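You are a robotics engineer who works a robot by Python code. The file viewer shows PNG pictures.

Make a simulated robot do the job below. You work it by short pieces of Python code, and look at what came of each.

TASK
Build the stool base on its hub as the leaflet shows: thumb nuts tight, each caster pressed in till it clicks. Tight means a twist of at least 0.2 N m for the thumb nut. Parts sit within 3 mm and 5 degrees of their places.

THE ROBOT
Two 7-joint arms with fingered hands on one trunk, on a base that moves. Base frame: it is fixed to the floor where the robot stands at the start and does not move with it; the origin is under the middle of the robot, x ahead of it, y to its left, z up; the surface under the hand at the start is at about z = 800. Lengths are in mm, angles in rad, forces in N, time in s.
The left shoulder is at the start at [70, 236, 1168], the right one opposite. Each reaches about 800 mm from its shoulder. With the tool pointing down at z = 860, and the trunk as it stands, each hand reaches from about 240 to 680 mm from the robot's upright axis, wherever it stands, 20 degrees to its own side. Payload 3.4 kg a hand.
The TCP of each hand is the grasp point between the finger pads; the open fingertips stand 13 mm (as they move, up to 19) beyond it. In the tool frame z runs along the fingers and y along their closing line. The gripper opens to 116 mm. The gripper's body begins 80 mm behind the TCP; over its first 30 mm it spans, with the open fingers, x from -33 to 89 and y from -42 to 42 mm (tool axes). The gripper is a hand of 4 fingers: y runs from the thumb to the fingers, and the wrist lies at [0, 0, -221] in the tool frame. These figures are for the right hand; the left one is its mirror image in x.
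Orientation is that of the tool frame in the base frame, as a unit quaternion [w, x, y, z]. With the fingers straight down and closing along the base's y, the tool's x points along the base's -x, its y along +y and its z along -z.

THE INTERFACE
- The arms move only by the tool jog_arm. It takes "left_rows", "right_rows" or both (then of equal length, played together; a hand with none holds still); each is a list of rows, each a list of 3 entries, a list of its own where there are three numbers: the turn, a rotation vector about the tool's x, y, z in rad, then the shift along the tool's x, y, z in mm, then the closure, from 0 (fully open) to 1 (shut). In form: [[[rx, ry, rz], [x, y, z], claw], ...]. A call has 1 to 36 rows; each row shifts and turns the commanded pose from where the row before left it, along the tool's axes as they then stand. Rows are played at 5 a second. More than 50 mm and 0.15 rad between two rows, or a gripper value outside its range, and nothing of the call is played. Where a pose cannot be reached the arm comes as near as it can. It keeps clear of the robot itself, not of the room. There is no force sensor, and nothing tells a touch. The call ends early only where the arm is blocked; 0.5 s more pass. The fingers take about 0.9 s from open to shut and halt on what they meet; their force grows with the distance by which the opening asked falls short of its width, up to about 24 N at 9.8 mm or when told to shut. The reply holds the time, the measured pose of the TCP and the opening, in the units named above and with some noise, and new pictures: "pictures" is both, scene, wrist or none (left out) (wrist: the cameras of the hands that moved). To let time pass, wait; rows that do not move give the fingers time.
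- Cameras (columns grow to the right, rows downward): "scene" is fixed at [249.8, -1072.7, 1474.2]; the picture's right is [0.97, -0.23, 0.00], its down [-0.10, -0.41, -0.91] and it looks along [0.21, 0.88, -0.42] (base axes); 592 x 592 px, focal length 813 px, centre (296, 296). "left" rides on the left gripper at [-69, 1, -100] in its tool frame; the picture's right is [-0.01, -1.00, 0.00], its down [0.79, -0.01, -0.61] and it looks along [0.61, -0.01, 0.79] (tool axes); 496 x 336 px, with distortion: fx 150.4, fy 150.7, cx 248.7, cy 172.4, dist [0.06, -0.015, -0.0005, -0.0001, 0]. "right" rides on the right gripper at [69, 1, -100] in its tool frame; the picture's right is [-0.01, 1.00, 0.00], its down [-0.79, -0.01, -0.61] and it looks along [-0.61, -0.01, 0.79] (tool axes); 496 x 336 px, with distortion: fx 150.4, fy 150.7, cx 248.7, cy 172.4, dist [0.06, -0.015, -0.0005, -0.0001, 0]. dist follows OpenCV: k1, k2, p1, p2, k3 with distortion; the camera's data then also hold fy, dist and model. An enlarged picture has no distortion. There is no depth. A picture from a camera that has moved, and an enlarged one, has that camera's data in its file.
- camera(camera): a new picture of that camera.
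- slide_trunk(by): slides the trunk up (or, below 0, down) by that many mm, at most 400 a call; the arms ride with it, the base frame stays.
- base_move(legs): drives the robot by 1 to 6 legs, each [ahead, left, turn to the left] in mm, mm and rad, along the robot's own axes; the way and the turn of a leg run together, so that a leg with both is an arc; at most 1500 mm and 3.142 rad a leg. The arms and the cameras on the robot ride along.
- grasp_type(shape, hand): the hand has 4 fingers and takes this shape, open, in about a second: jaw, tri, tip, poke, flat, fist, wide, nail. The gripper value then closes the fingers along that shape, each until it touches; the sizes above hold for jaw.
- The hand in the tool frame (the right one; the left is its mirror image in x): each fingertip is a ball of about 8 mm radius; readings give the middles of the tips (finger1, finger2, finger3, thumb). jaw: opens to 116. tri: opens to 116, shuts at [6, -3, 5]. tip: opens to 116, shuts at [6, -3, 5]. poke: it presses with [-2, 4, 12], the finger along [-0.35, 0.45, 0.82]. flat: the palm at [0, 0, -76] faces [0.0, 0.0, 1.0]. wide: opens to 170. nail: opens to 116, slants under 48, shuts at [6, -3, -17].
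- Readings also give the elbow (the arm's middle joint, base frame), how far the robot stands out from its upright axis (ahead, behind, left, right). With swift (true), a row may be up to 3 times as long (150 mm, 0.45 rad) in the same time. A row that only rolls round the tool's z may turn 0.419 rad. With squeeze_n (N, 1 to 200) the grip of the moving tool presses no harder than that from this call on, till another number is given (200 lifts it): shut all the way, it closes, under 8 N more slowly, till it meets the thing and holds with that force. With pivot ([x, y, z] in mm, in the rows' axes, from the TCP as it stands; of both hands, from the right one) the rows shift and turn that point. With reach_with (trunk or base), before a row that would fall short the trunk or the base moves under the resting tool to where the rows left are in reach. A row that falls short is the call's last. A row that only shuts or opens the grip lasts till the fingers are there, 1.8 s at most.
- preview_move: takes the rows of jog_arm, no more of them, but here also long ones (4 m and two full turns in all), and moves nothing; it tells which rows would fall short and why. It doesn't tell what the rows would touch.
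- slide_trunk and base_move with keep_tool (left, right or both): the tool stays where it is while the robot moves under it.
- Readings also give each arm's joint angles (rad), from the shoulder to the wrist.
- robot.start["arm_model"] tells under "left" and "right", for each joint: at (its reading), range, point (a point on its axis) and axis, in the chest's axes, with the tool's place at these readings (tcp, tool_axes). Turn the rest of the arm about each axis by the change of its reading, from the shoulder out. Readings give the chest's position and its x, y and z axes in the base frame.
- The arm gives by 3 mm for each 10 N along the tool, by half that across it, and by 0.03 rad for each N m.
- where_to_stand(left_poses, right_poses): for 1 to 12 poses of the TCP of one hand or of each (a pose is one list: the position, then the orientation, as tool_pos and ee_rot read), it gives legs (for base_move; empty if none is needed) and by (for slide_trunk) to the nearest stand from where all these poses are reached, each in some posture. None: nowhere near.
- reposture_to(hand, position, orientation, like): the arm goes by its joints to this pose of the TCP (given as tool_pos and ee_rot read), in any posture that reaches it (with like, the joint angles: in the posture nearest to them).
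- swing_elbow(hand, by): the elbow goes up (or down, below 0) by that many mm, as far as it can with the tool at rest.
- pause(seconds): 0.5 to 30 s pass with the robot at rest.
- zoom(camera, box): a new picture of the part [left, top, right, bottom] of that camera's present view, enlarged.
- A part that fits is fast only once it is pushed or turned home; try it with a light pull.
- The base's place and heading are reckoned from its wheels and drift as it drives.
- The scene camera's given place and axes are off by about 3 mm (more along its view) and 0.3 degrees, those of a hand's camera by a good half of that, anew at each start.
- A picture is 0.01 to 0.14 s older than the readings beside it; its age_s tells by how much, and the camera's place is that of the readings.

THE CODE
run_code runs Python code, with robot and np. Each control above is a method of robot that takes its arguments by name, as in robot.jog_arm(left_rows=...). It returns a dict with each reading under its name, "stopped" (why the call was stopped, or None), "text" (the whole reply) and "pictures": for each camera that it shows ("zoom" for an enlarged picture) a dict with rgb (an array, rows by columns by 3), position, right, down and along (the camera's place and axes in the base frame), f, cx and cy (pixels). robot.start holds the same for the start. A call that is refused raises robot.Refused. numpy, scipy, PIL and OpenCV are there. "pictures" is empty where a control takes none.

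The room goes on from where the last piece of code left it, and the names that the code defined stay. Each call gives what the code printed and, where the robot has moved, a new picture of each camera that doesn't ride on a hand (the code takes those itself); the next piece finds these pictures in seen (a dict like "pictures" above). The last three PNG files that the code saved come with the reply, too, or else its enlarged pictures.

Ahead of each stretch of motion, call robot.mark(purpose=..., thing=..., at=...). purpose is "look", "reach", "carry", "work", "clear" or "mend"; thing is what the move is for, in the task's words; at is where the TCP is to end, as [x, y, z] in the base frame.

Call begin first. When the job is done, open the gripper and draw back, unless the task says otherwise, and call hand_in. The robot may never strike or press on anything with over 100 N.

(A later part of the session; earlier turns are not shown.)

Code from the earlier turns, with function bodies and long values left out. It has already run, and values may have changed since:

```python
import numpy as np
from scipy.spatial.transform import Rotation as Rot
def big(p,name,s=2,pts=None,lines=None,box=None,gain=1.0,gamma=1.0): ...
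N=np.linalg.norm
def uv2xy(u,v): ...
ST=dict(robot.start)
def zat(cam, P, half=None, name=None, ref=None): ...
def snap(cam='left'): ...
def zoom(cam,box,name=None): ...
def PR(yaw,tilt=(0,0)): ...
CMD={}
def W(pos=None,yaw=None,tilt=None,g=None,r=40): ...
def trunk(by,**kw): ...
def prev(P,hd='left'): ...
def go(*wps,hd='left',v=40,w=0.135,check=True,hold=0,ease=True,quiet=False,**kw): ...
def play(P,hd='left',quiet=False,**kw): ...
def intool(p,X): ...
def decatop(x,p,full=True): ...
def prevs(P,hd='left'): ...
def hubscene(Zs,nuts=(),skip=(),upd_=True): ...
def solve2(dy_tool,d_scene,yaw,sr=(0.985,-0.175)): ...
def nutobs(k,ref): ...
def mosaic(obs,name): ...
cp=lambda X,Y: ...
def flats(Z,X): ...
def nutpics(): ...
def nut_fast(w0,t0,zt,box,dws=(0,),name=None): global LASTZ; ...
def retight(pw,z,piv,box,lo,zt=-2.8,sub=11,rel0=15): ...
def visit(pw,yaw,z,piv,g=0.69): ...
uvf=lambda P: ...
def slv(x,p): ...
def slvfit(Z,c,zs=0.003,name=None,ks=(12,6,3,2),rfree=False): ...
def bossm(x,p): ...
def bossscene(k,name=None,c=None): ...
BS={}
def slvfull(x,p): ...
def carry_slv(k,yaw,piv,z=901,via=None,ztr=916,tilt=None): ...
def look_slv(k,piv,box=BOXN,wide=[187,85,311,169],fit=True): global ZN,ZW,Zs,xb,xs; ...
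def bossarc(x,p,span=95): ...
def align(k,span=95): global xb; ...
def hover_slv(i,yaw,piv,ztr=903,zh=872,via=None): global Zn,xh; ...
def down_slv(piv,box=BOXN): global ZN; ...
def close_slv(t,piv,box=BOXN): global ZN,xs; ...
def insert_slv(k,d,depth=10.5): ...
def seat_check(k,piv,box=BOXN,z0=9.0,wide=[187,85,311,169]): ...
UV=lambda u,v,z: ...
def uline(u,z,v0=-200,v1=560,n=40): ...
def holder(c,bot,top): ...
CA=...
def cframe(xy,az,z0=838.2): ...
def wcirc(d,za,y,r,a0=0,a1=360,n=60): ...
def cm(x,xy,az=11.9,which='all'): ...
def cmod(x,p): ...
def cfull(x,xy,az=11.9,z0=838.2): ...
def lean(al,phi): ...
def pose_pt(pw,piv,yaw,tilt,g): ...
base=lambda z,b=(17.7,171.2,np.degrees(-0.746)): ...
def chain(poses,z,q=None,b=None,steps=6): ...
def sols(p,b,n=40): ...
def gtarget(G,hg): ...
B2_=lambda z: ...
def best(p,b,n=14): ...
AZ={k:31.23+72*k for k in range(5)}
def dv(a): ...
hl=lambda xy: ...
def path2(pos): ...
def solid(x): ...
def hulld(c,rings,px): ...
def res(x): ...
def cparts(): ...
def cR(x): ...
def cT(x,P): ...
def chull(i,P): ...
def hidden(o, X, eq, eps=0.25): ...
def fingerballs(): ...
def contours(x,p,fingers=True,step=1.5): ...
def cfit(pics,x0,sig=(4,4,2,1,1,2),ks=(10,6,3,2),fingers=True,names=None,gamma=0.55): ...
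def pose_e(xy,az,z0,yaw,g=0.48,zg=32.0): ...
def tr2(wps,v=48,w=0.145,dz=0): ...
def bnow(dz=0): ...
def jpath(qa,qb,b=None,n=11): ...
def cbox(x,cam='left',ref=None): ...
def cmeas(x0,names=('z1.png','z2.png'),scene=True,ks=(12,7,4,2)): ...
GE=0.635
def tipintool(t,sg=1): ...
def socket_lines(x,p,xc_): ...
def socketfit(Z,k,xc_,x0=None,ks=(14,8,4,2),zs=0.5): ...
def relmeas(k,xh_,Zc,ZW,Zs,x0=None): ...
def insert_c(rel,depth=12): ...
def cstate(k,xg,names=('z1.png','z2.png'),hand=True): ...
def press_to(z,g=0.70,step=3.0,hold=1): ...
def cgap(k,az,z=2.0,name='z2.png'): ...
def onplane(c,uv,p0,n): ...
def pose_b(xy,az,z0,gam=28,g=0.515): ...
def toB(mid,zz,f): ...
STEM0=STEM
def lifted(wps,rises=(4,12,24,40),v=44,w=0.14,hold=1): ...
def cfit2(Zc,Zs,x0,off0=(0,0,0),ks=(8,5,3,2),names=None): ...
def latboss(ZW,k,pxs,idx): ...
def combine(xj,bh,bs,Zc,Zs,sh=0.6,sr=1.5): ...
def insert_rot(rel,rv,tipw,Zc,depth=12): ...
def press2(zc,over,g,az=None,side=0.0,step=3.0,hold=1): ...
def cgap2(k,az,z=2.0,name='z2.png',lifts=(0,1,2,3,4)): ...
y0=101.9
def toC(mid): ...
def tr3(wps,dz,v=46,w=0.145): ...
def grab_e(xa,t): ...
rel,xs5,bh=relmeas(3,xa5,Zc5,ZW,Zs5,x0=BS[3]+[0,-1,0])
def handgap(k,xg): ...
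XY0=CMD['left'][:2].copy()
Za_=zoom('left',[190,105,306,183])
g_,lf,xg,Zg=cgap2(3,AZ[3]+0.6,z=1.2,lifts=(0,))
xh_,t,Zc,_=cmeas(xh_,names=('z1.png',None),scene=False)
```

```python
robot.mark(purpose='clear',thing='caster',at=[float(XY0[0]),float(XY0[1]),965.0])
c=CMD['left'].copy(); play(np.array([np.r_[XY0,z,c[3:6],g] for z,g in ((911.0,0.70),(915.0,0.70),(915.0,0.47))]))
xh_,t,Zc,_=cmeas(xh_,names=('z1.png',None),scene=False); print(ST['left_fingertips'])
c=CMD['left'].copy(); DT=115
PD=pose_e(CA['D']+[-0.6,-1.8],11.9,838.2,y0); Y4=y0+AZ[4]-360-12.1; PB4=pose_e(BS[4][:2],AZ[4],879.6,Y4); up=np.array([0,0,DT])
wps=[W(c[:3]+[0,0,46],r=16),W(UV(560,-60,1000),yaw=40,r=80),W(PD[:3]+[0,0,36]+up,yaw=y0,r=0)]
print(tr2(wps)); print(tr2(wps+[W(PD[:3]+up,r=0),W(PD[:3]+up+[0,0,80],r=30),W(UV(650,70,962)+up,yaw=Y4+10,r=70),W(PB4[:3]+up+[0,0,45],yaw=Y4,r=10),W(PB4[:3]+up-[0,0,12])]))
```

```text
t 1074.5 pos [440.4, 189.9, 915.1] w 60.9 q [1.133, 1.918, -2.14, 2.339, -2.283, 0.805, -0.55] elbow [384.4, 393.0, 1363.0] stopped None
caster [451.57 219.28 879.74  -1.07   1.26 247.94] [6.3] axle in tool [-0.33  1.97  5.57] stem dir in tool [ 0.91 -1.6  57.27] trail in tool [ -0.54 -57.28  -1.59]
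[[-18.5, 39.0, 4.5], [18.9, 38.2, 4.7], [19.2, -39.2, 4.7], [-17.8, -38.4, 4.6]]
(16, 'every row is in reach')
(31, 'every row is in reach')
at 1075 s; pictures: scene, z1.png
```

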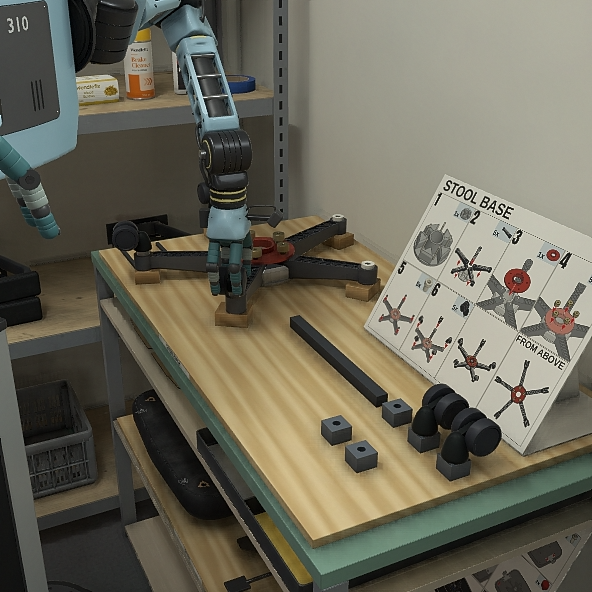

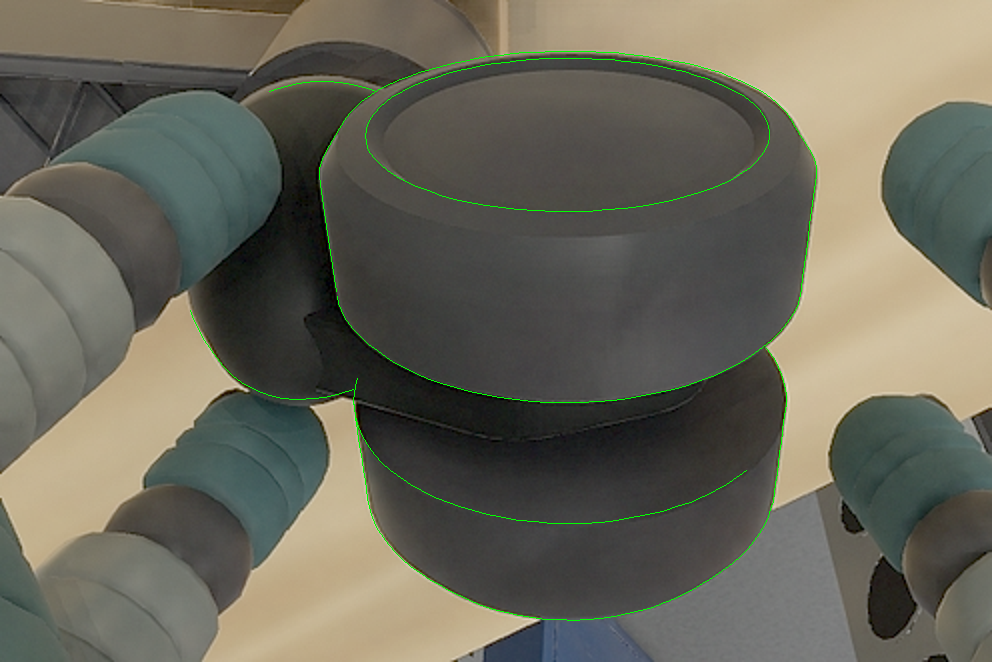

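```python
robot.mark(purpose='reach',thing='caster',at=[float(x) for x in PD[:3]])
go(*wps,v=45)
trunk(-DT)
STEM=None; x0=np.r_[CA['D']+[-0.8,-2],839,0,0,11.9]
xa,t,Zc,_=cmeas(x0,ks=(16,9,4,2),scene=False); print(ST['chest position'],CMD['left'])
```

```text
t 1079.6 pos [666.1, -205.4, 1026.2] w 60.9 q [1.428, 0.494, -1.662, 0.883, -1.569, 1.368, 1.349] elbow [512.8, 53.6, 1308.3] stopped None
t 1081.5 pos [664.7, -206.7, 911.4] w 60.9 q [1.454, 0.499, -1.695, 0.894, -1.541, 1.367, 1.353] elbow [515.3, 53.0, 1194.4] stopped None
caster [ 632.91 -213.3   837.9    -0.86   -0.01   11.83] [6.5] axle in tool [-0.48 -0.04 44.19] stem dir in tool [ 0.93  0.21 57.29] trail in tool [  0.19 -57.3    0.21]
[48.3, 19.4, 1228.7] [ 664.43 -206.37  910.8   101.9     0.      0.      0.47]
at 1082 s; pictures: scene, z1.png
```

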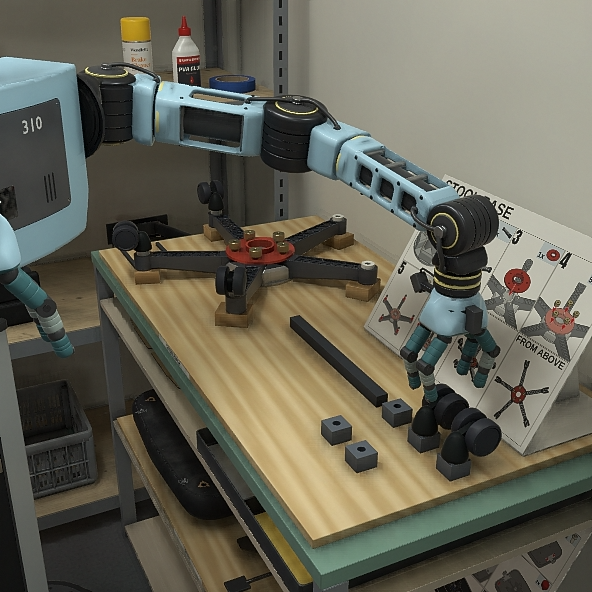

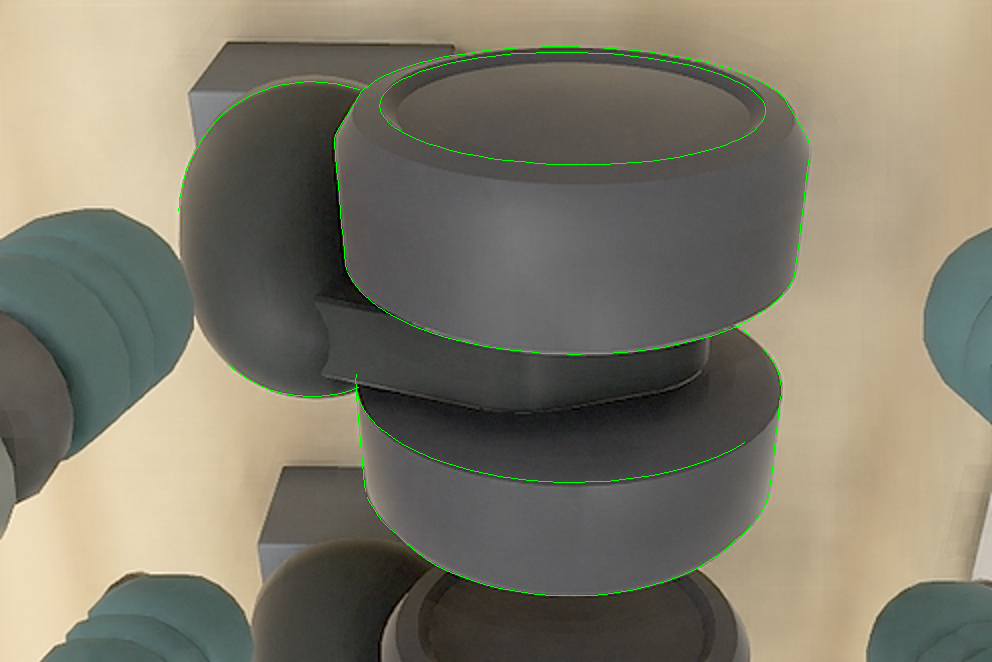

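```python
AX=np.array([-0.2,0.7,6.9])
xa3,t,Zc3,Zs3=grab_e(xa,t)
```

```text
t 1083.0 pos [666.4, -203.9, 874.2] w 60.9 q [1.386, 0.454, -1.7, 0.806, -1.546, 1.304, 1.314] elbow [506.8, 45.7, 1178.5] stopped None
caster [ 633.37 -213.57  838.6    -0.91   -0.36   11.95] [6.5] axle in tool [-0.02  0.49  7.48] stem dir in tool [ 1.08 -0.35 57.29] trail in tool [  0.08 -57.3   -0.36]
[[-18.5, 39.0, 4.5], [18.9, 38.2, 4.7], [19.2, -39.2, 4.7], [-17.8, -37.8, 3.3]]
t 1084.5 pos [666.2, -204.5, 873.4] w 45.6 q [1.384, 0.452, -1.7, 0.805, -1.548, 1.302, 1.314] elbow [510.1, 43.0, 1177.1] stopped None
[[-19.8, 29.4, 5.2], [19.2, 30.7, 4.6], [19.5, -29.8, 3.9], [-17.8, -30.6, 3.6]]
caster [ 633.28 -212.95  837.75   -0.92    0.3    11.7 ] [5.8] axle in tool [-0.07  0.68  6.2 ] stem dir in tool [ 0.94  0.41 57.29] trail in tool [  0.12 -57.3    0.41]
at 1085 s; pictures: scene, z1.png, z2.png
```

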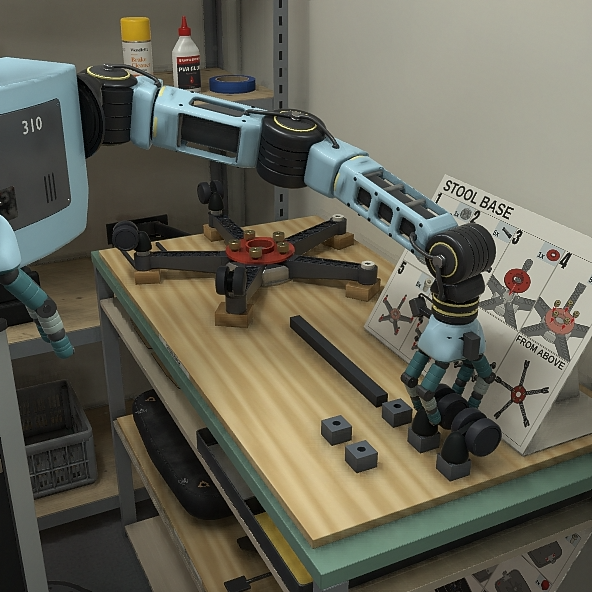

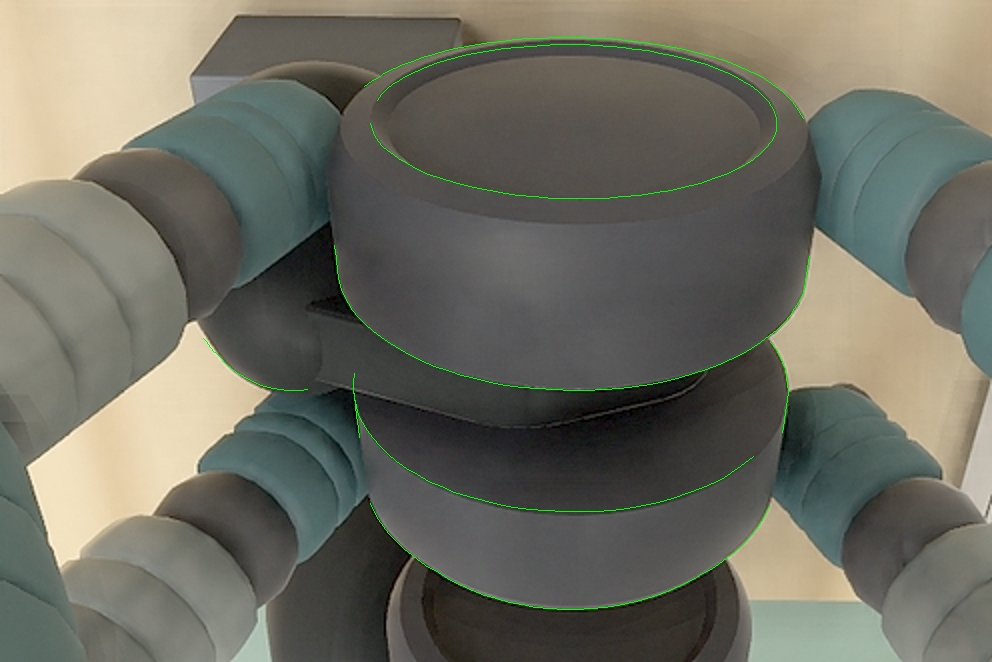

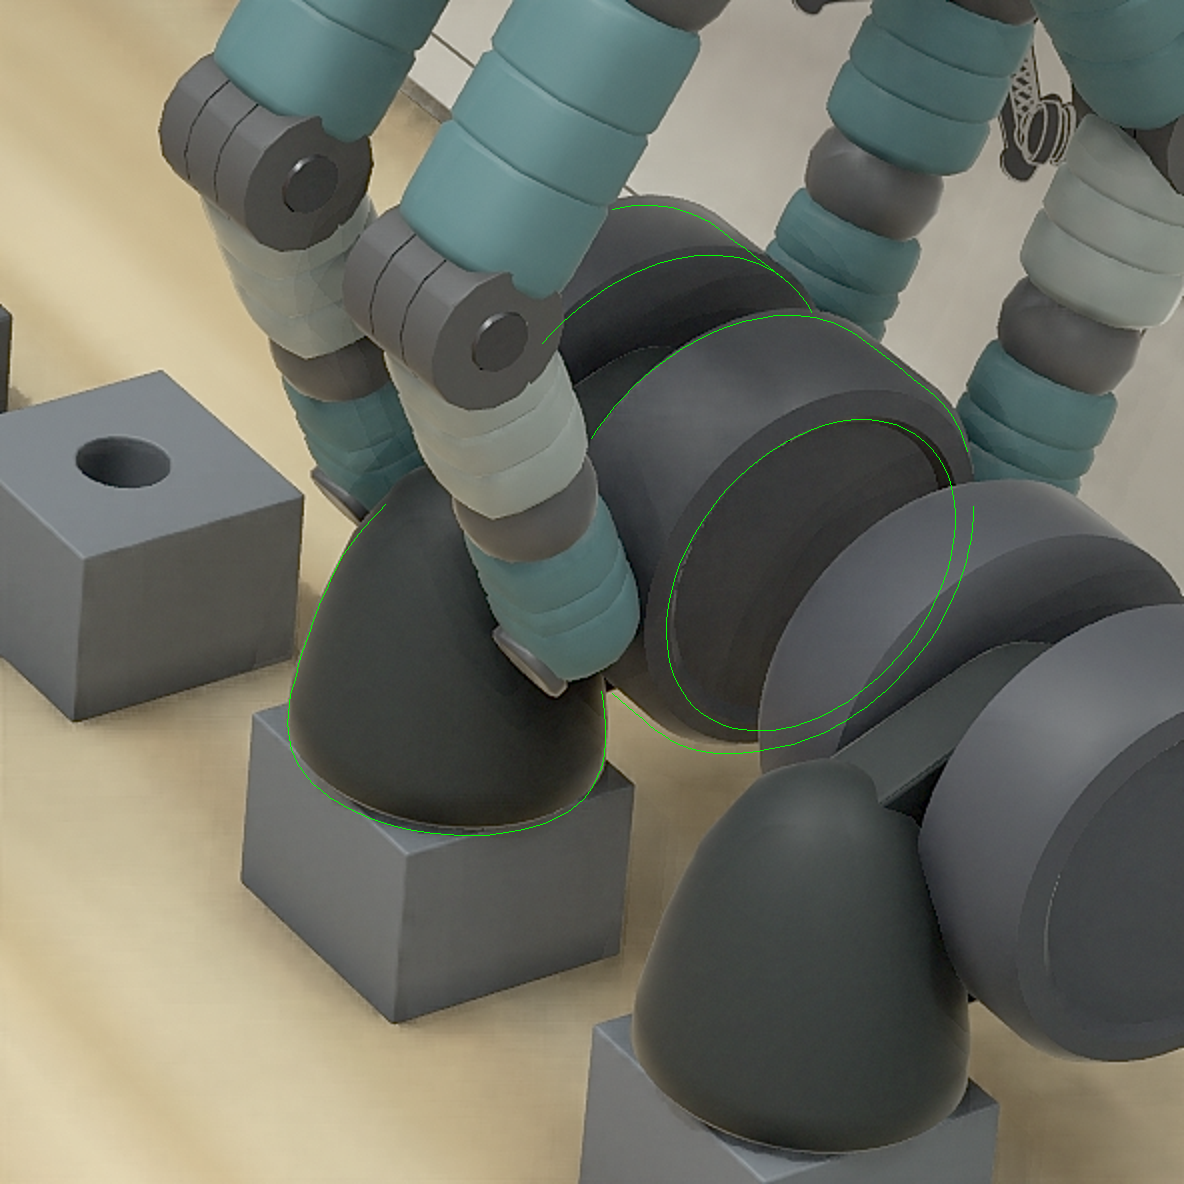

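```python
STEM=STEM0
Y4=y0+AZ[4]-360-11.9; T4=lean(1.3,AZ[4])
TIP=tipintool(t+[0,0,0.9]); HB=pose_pt(BS[4]+[0.5,-0.5,8+7],TIP,Y4,T4,GE); print(HB)
c=CMD['left']
P=lifted([W(c[:3]+[0,0,80],r=25),W(UV(655,72,960),yaw=Y4+10,r=75),W(HB[:3]+[0,0,16],yaw=Y4,tilt=T4,r=12),W(HB[:3])]); print(len(P),prev(P)); assert len(P)<=36 and prev(P).startswith('every')
robot.mark(purpose='carry',thing='caster',at=[float(HB[0]),float(HB[1]),float(HB[2]-28.6)])
play(P)
x0=np.r_[BS[4]+[0,0,15+22.6],T4,AZ[4]]
xa5,t5,Zc5,Zs5=cmeas(x0,ks=(16,9,4,2),names=(None,'z3.png'))
L=snap('left'); ZW=zat('left',(BS[4]+[0,0,4])[None],ref=L)
rel,xs5,bh=relmeas(4,xa5,Zc5,ZW,Zs5,x0=BS[4]+[0,-1,0])
```

```text
[744.33 262.7  945.82  49.23  -0.85  -0.98   0.64]
20 every row is in reach
t 1089.6 pos [744.4, 262.2, 944.3] w 45.6 q [1.477, 1.648, -1.682, 1.272, -1.496, 1.353, -0.346] elbow [447.5, 345.2, 1224.9] stopped None
caster [717.69 282.07 909.14  -1.39   0.18 319.28] [5.8] axle in tool [-0.11  0.47  6.92] stem dir in tool [ 1.23  0.49 57.28] trail in tool [  0.21 -57.3    0.49]
hand rel [-2.69 -0.19  5.37] scene rel [-2.33 -2.61  9.  ] -> rel [-1.42  0.15  7.72] | boss [-0.08 -1.8   2.57] [ 0.23 -0.18 -0.01] scores 7.0 8.1 [7.7] scene angles [ -0.78  -0.8  319.25]
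at 1090 s; pictures: scene, z3.png, z1.png, z2.png
```

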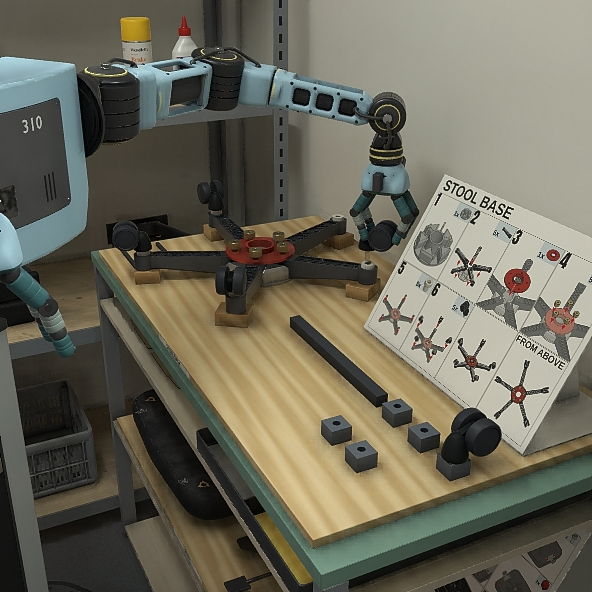

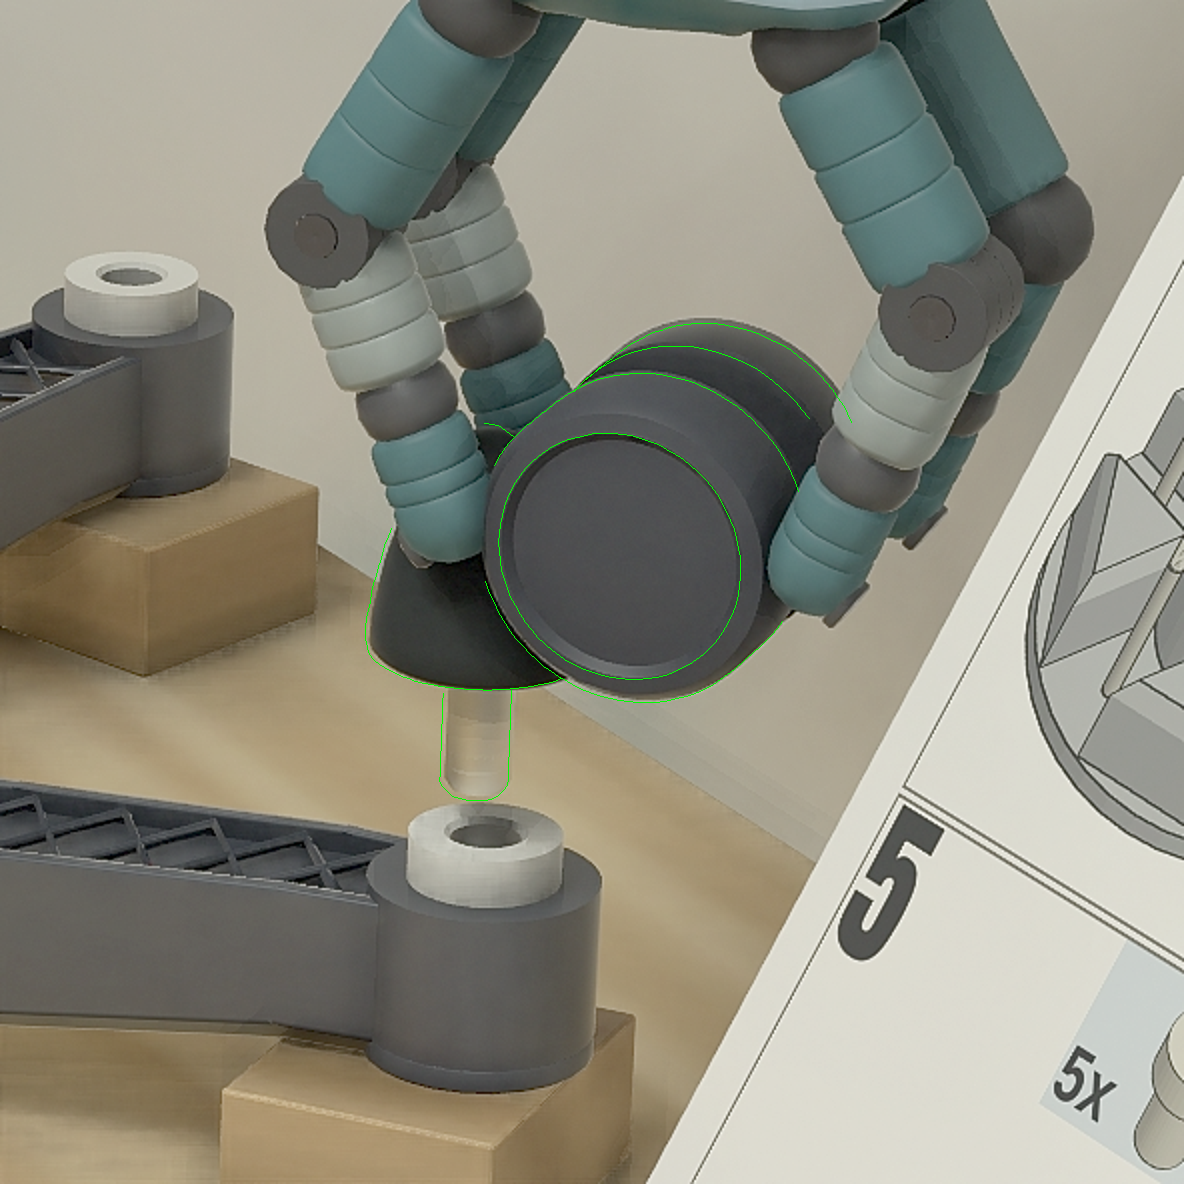

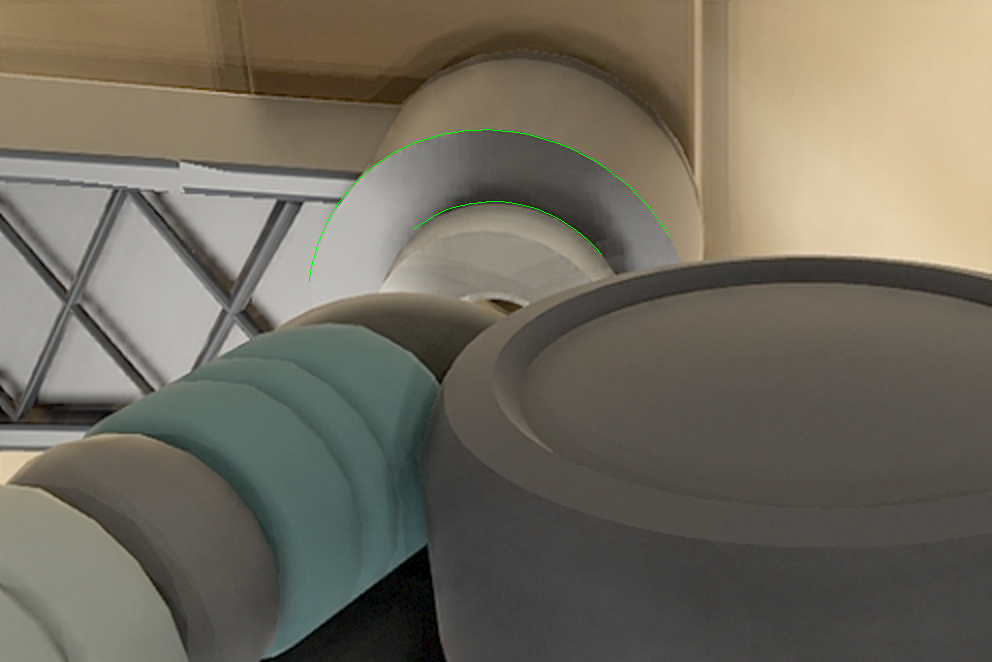

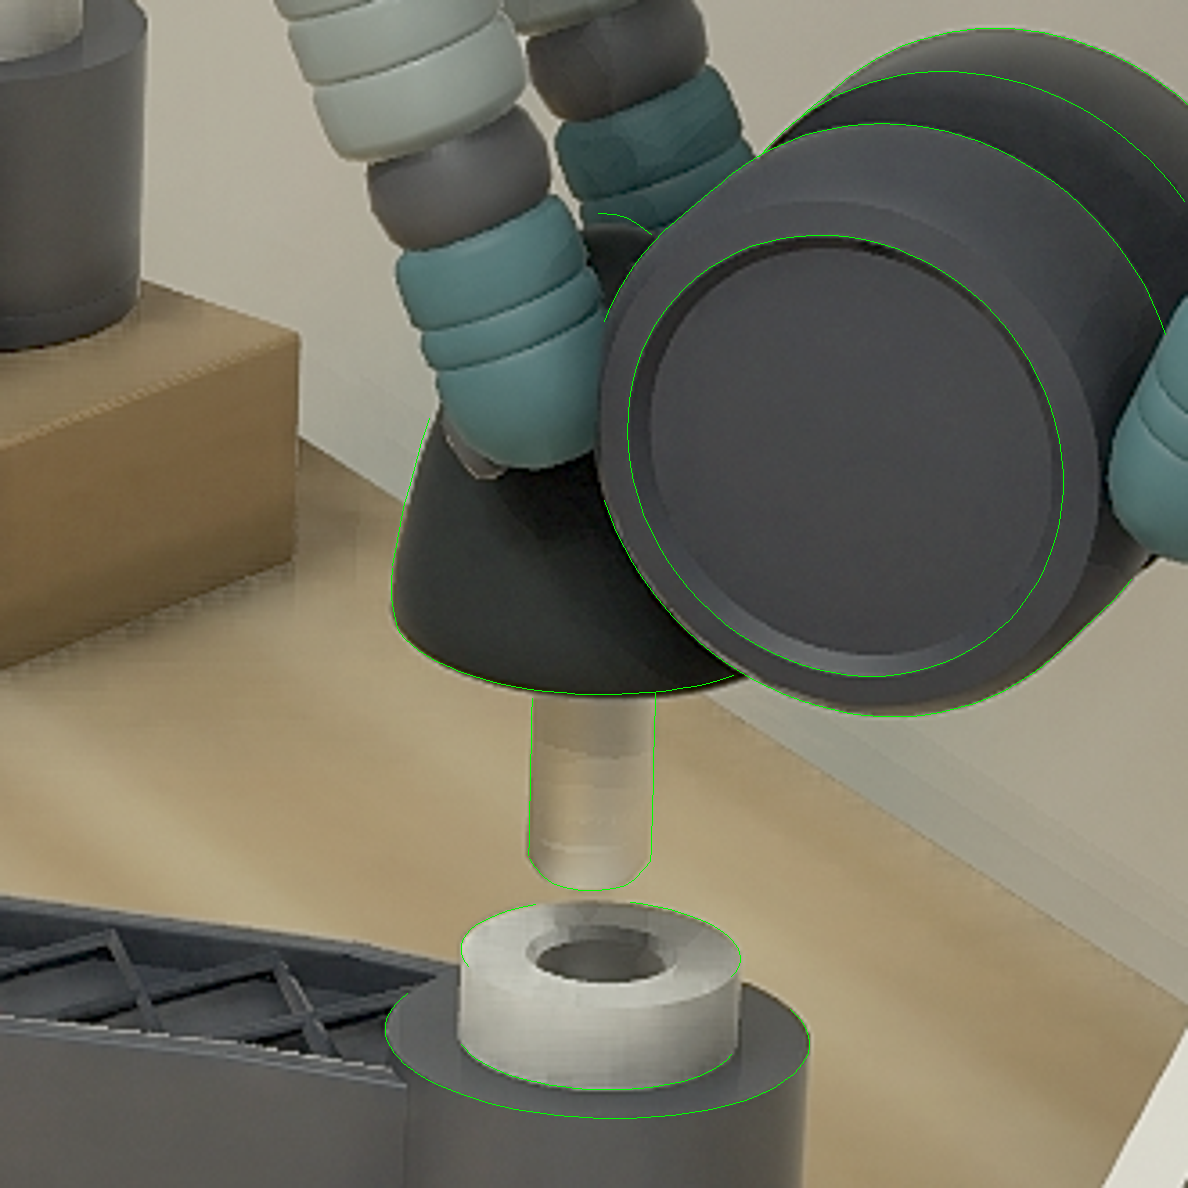

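```python
zseat=insert_c(np.array([-1.3,0.4,7.6])); print(zseat)
g_,lf,xg,Zg=cgap2(4,AZ[4],z=10.6,lifts=(0,),name='z1.png')
assert 8.5<g_<13
XY0=CMD['left'][:2].copy(); zc=CMD['left'][2]-(g_-1.1)
robot.mark(purpose='work',thing='caster',at=[float(XY0[0]),float(XY0[1]),float(zc)])
press2(zc,12.0,0.70,hold=2)
g_,lf,xg,Zg=cgap2(4,AZ[4],z=1.2,lifts=(0,)); print(ST['left_ee_rot'],'about axle',Rot.from_euler('z',-AZ[4],degrees=True).apply([xg[3],xg[4],0]))
```

```text
t 1091.5 pos [745.0, 262.4, 926.6] w 45.6 q [1.44, 1.625, -1.714, 1.244, -1.466, 1.29, -0.356] elbow [452.5, 339.6, 1224.7] stopped None
915.6175926250806
gap 10.57 side 0.30 | leg lift 0.06 side 0.11 (score 7.6) angles [ -0.88  -1.04 319.21] score [7.5] | cmd z 926.2 read z 926.6
t 1093.5 pos [744.9, 262.4, 915.2] w 44.9 q [1.41, 1.606, -1.731, 1.218, -1.442, 1.241, -0.368] elbow [453.6, 339.0, 1220.8] stopped None
[[-19.1, 28.5, 4.2], [18.9, 30.0, 3.7], [19.0, -28.8, 3.7], [-17.9, -29.2, 4.0]]
gap 1.08 side 0.25 | leg lift 0.00 side 0.21 (score 6.9) angles [ -0.83  -1.42 319.23] score [7.5] | cmd z 904.7 read z 915.2
[0.008, -0.42, 0.907, -0.013] about axle [ 0.3  -1.62  0.  ]
at 1094 s; pictures: scene, z1.png, z2.png
```

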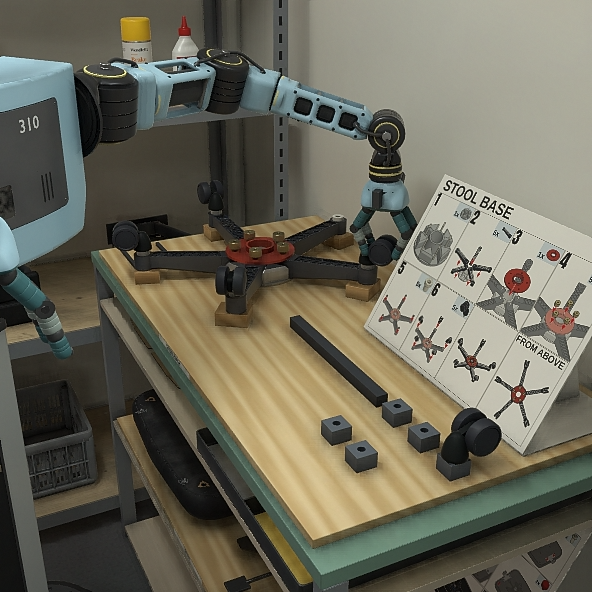

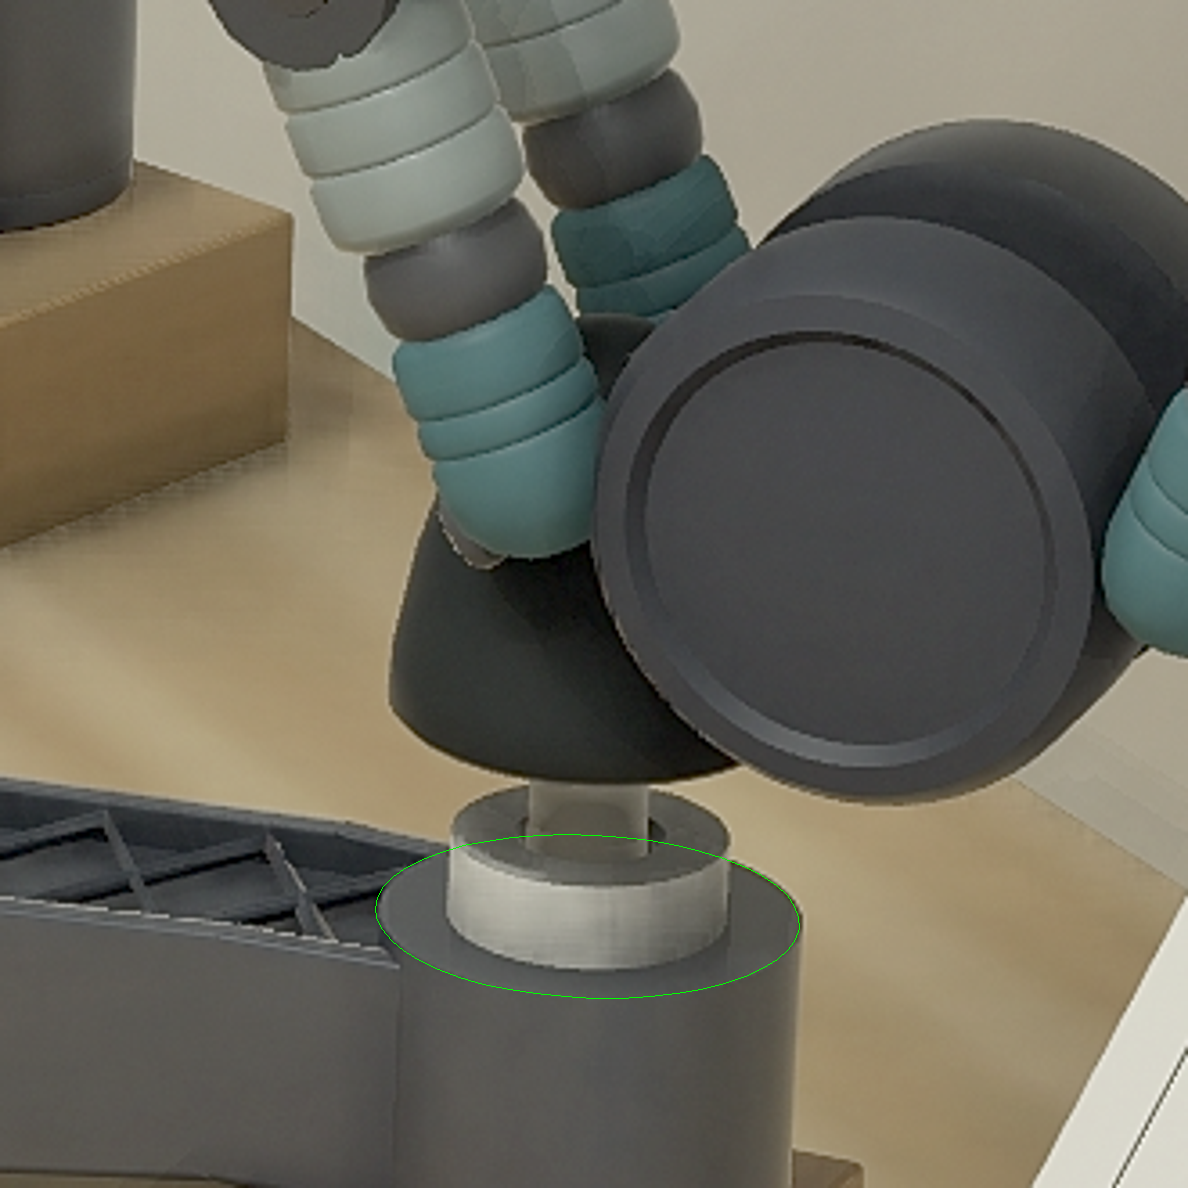

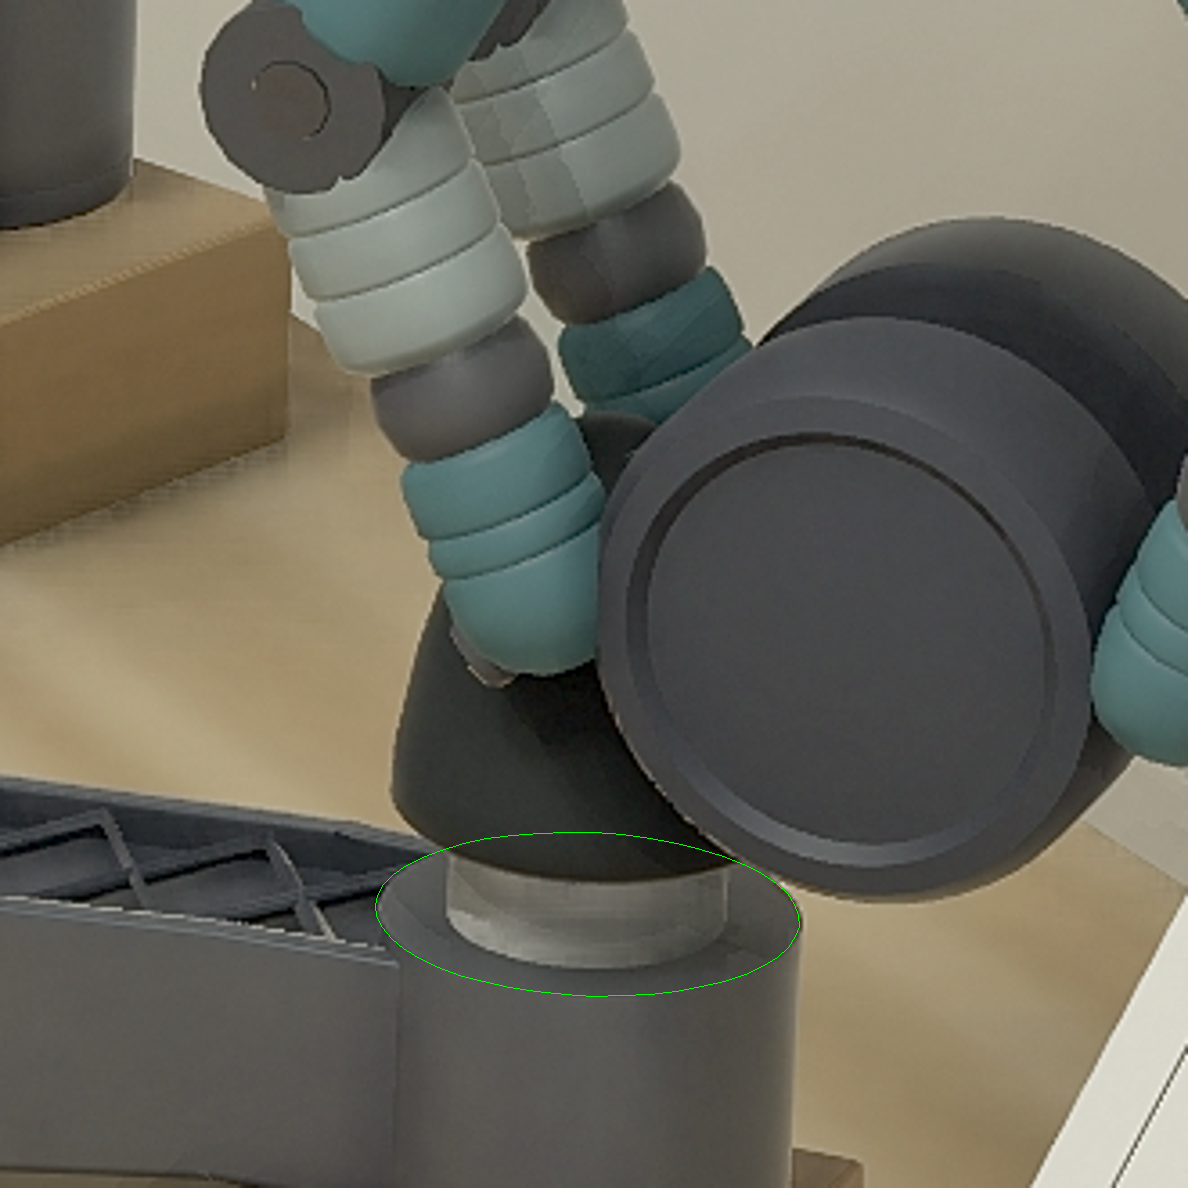

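```python
press2(916.2,-6.5,0.70,step=4.0)
g_,lf,xg,Zg=cgap2(4,AZ[4],z=1.2); print('about axle',Rot.from_euler('z',-AZ[4],degrees=True).apply([xg[3],xg[4],0]))
```

```text
t 1095.0 pos [744.5, 261.6, 919.5] w 44.6 q [1.415, 1.625, -1.71, 1.248, -1.457, 1.269, -0.354] elbow [453.9, 340.9, 1222.6] stopped None
[[-19.0, 29.2, 3.7], [18.9, 30.0, 3.7], [19.0, -28.8, 3.7], [-17.9, -29.2, 4.0]]
gap 0.99 side 0.35 | leg lift 1.76 side 0.06 (score 7.0) angles [ -1.1   -1.73 319.2 ] score [7.6] | cmd z 922.7 read z 919.5
about axle [ 0.3  -2.03  0.  ]
at 1095 s; pictures: scene, z2.png
```

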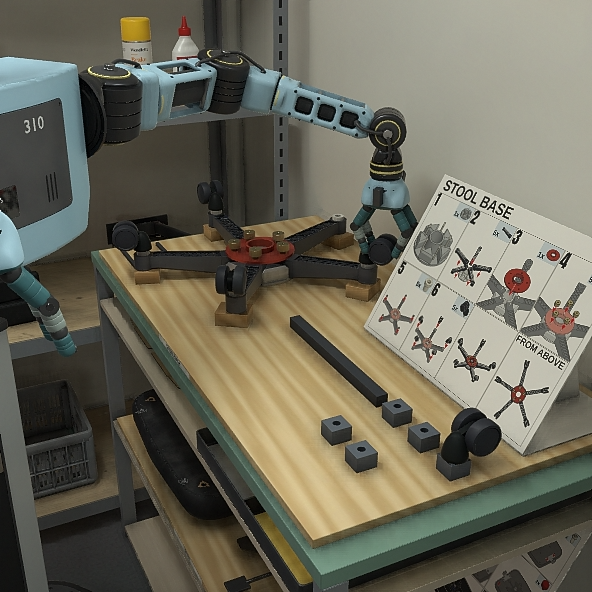

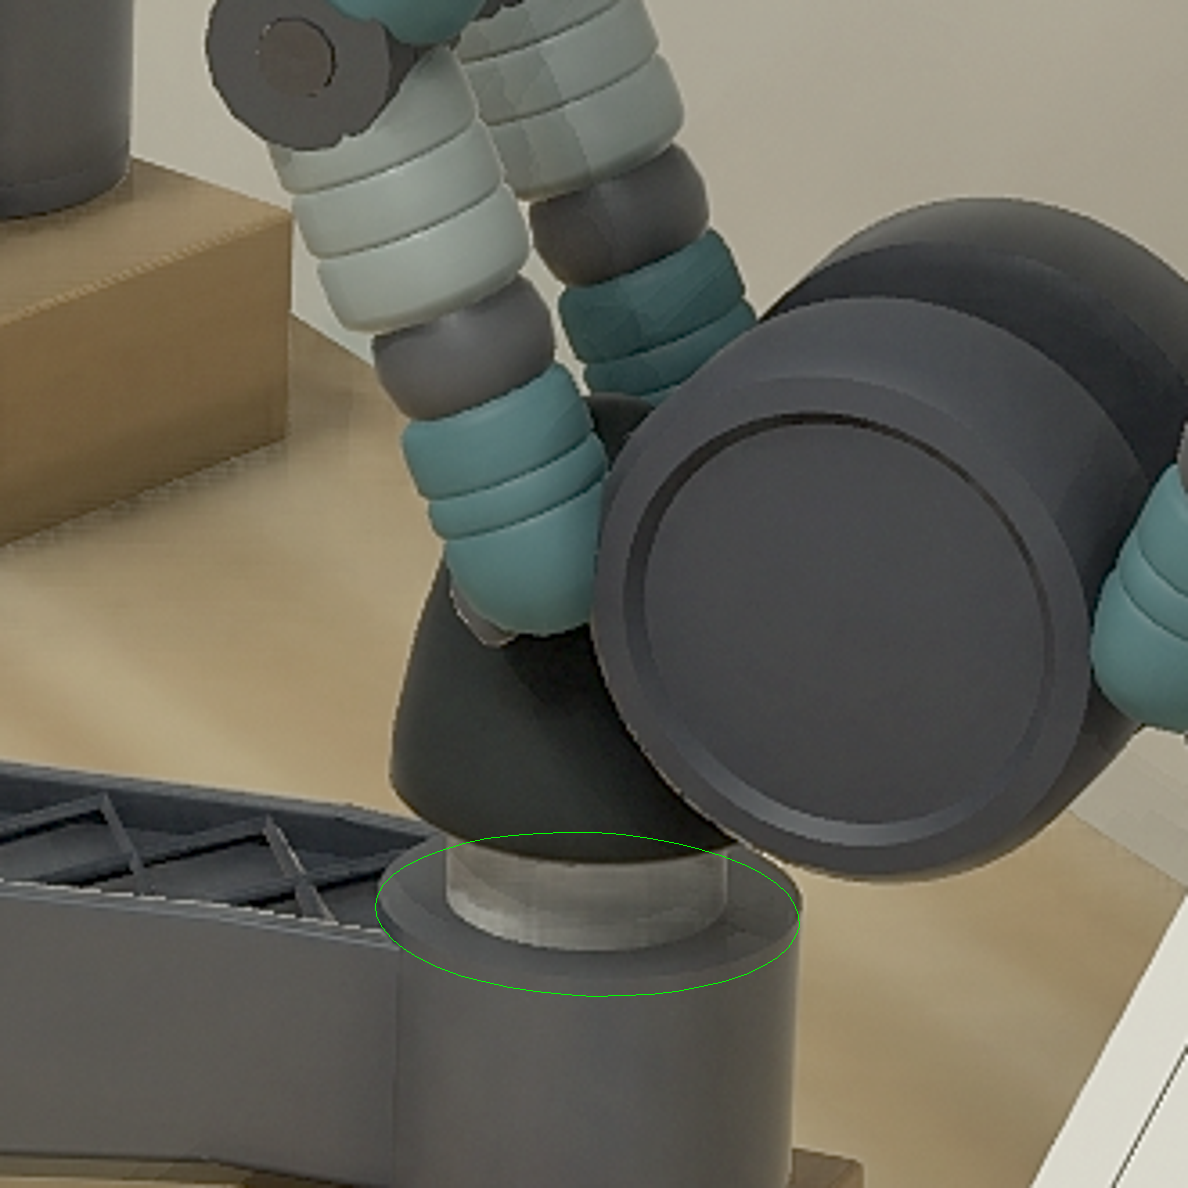

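```python
robot.mark(purpose='clear',thing='caster',at=[float(XY0[0]),float(XY0[1]),965.0])
c=CMD['left'].copy(); play(np.array([np.r_[XY0,z,c[3:6],g] for z,g in ((919.5,0.70),(917.2,0.70),(917.2,0.70),(917.2,0.47))]))
g_,lf,xg,Zg=cgap2(4,AZ[4],z=1.2,lifts=(0,),name=None); print(ST['left_fingertips'])
c=CMD['left'].copy(); ZGB=6.0
PE=pose_b(CA['E']+[-0.3,-1.0],11.9,838.2,gam=36); PB0=pose_b(BS[0][:2],AZ[0],879.6,gam=32)
wps=[W(c[:3]+[0,0,46],r=16),W(UV(650,50,962),yaw=42,tilt=lean(6,11.9),r=70),W(PE[:3]+[0,0,64],yaw=11.9,tilt=PE[4:6],g=0.515,r=18),W(PE[:3]+[0,0,40],r=0)]
print(tr2(wps+[W(PE[:3])]))
print(tr2(wps+[W(PE[:3],r=0),W(PE[:3]+[0,0,85],r=30),W(UV(665,200,955),yaw=24,tilt=lean(34,24),r=110),W(PB0[:3]+[0,0,50],yaw=PB0[3],tilt=PB0[4:6],r=10),W(PB0[:3]-[0,0,13]+3*dv(AZ[0]))]))
sh=np.r_[uv2xy(281.3,84.9)[:2],ST['chest position'][2]]
for p in (PE,PB0): print(N(p[:3]+PR(p[3],p[4:6]).apply([0,0,-221])-sh))
```

```text
t 1096.7 pos [744.5, 264.0, 917.6] w 61.1 q [1.407, 1.616, -1.716, 1.234, -1.45, 1.26, -0.361] elbow [452.1, 341.3, 1220.8] stopped None
gap 1.10 side 0.18 | leg lift 0.23 side 0.19 (score 7.0) angles [ -0.85  -1.37 319.35] score [7.7] | cmd z 917.2 read z 917.6
[[-18.6, 38.0, 3.3], [19.2, 38.1, 4.1], [19.3, -38.7, 4.4], [-18.1, -39.0, 5.9]]
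(15, 'every row is in reach')
(18, 'every row is in reach')
562.1103682312058
555.9878433442217
at 1097 s; pictures: scene, 1598_zoom.png
```

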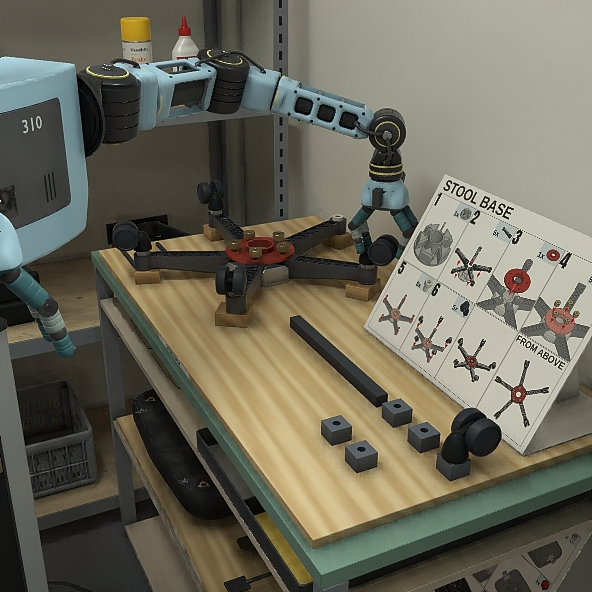

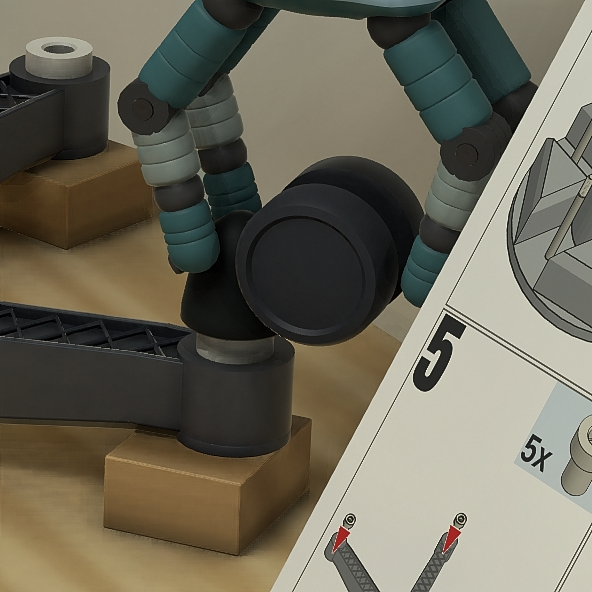

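```python
robot.mark(purpose='reach',thing='caster',at=[float(x) for x in PE[:3]])
go(*wps,v=44,hold=1)
STEM=None; x0=np.r_[CA['E']+[-0.3,-1.5],838.2,0,0,11.9]
xb1,t,Zc,_=cmeas(x0,ks=(16,9,4,2),scene=False); print(intool(Zc,cT(xb1,[0,0,ZGB])))
```

```text
t 1101.4 pos [658.9, -275.8, 898.8] w 56.6 q [1.396, 0.182, -1.815, 0.878, -2.171, 1.365, 0.271] elbow [467.3, -18.2, 1176.2] stopped None
caster [ 650.17 -279.24  837.26   -0.26    0.77   12.08] [6.8] axle in tool [ 1.68  1.63 39.12] stem dir in tool [34.34 -0.08 45.87] trail in tool [-45.87  -0.01  34.34]
[41.32  1.6  39.18]
at 1101 s; pictures: scene, z1.png
```

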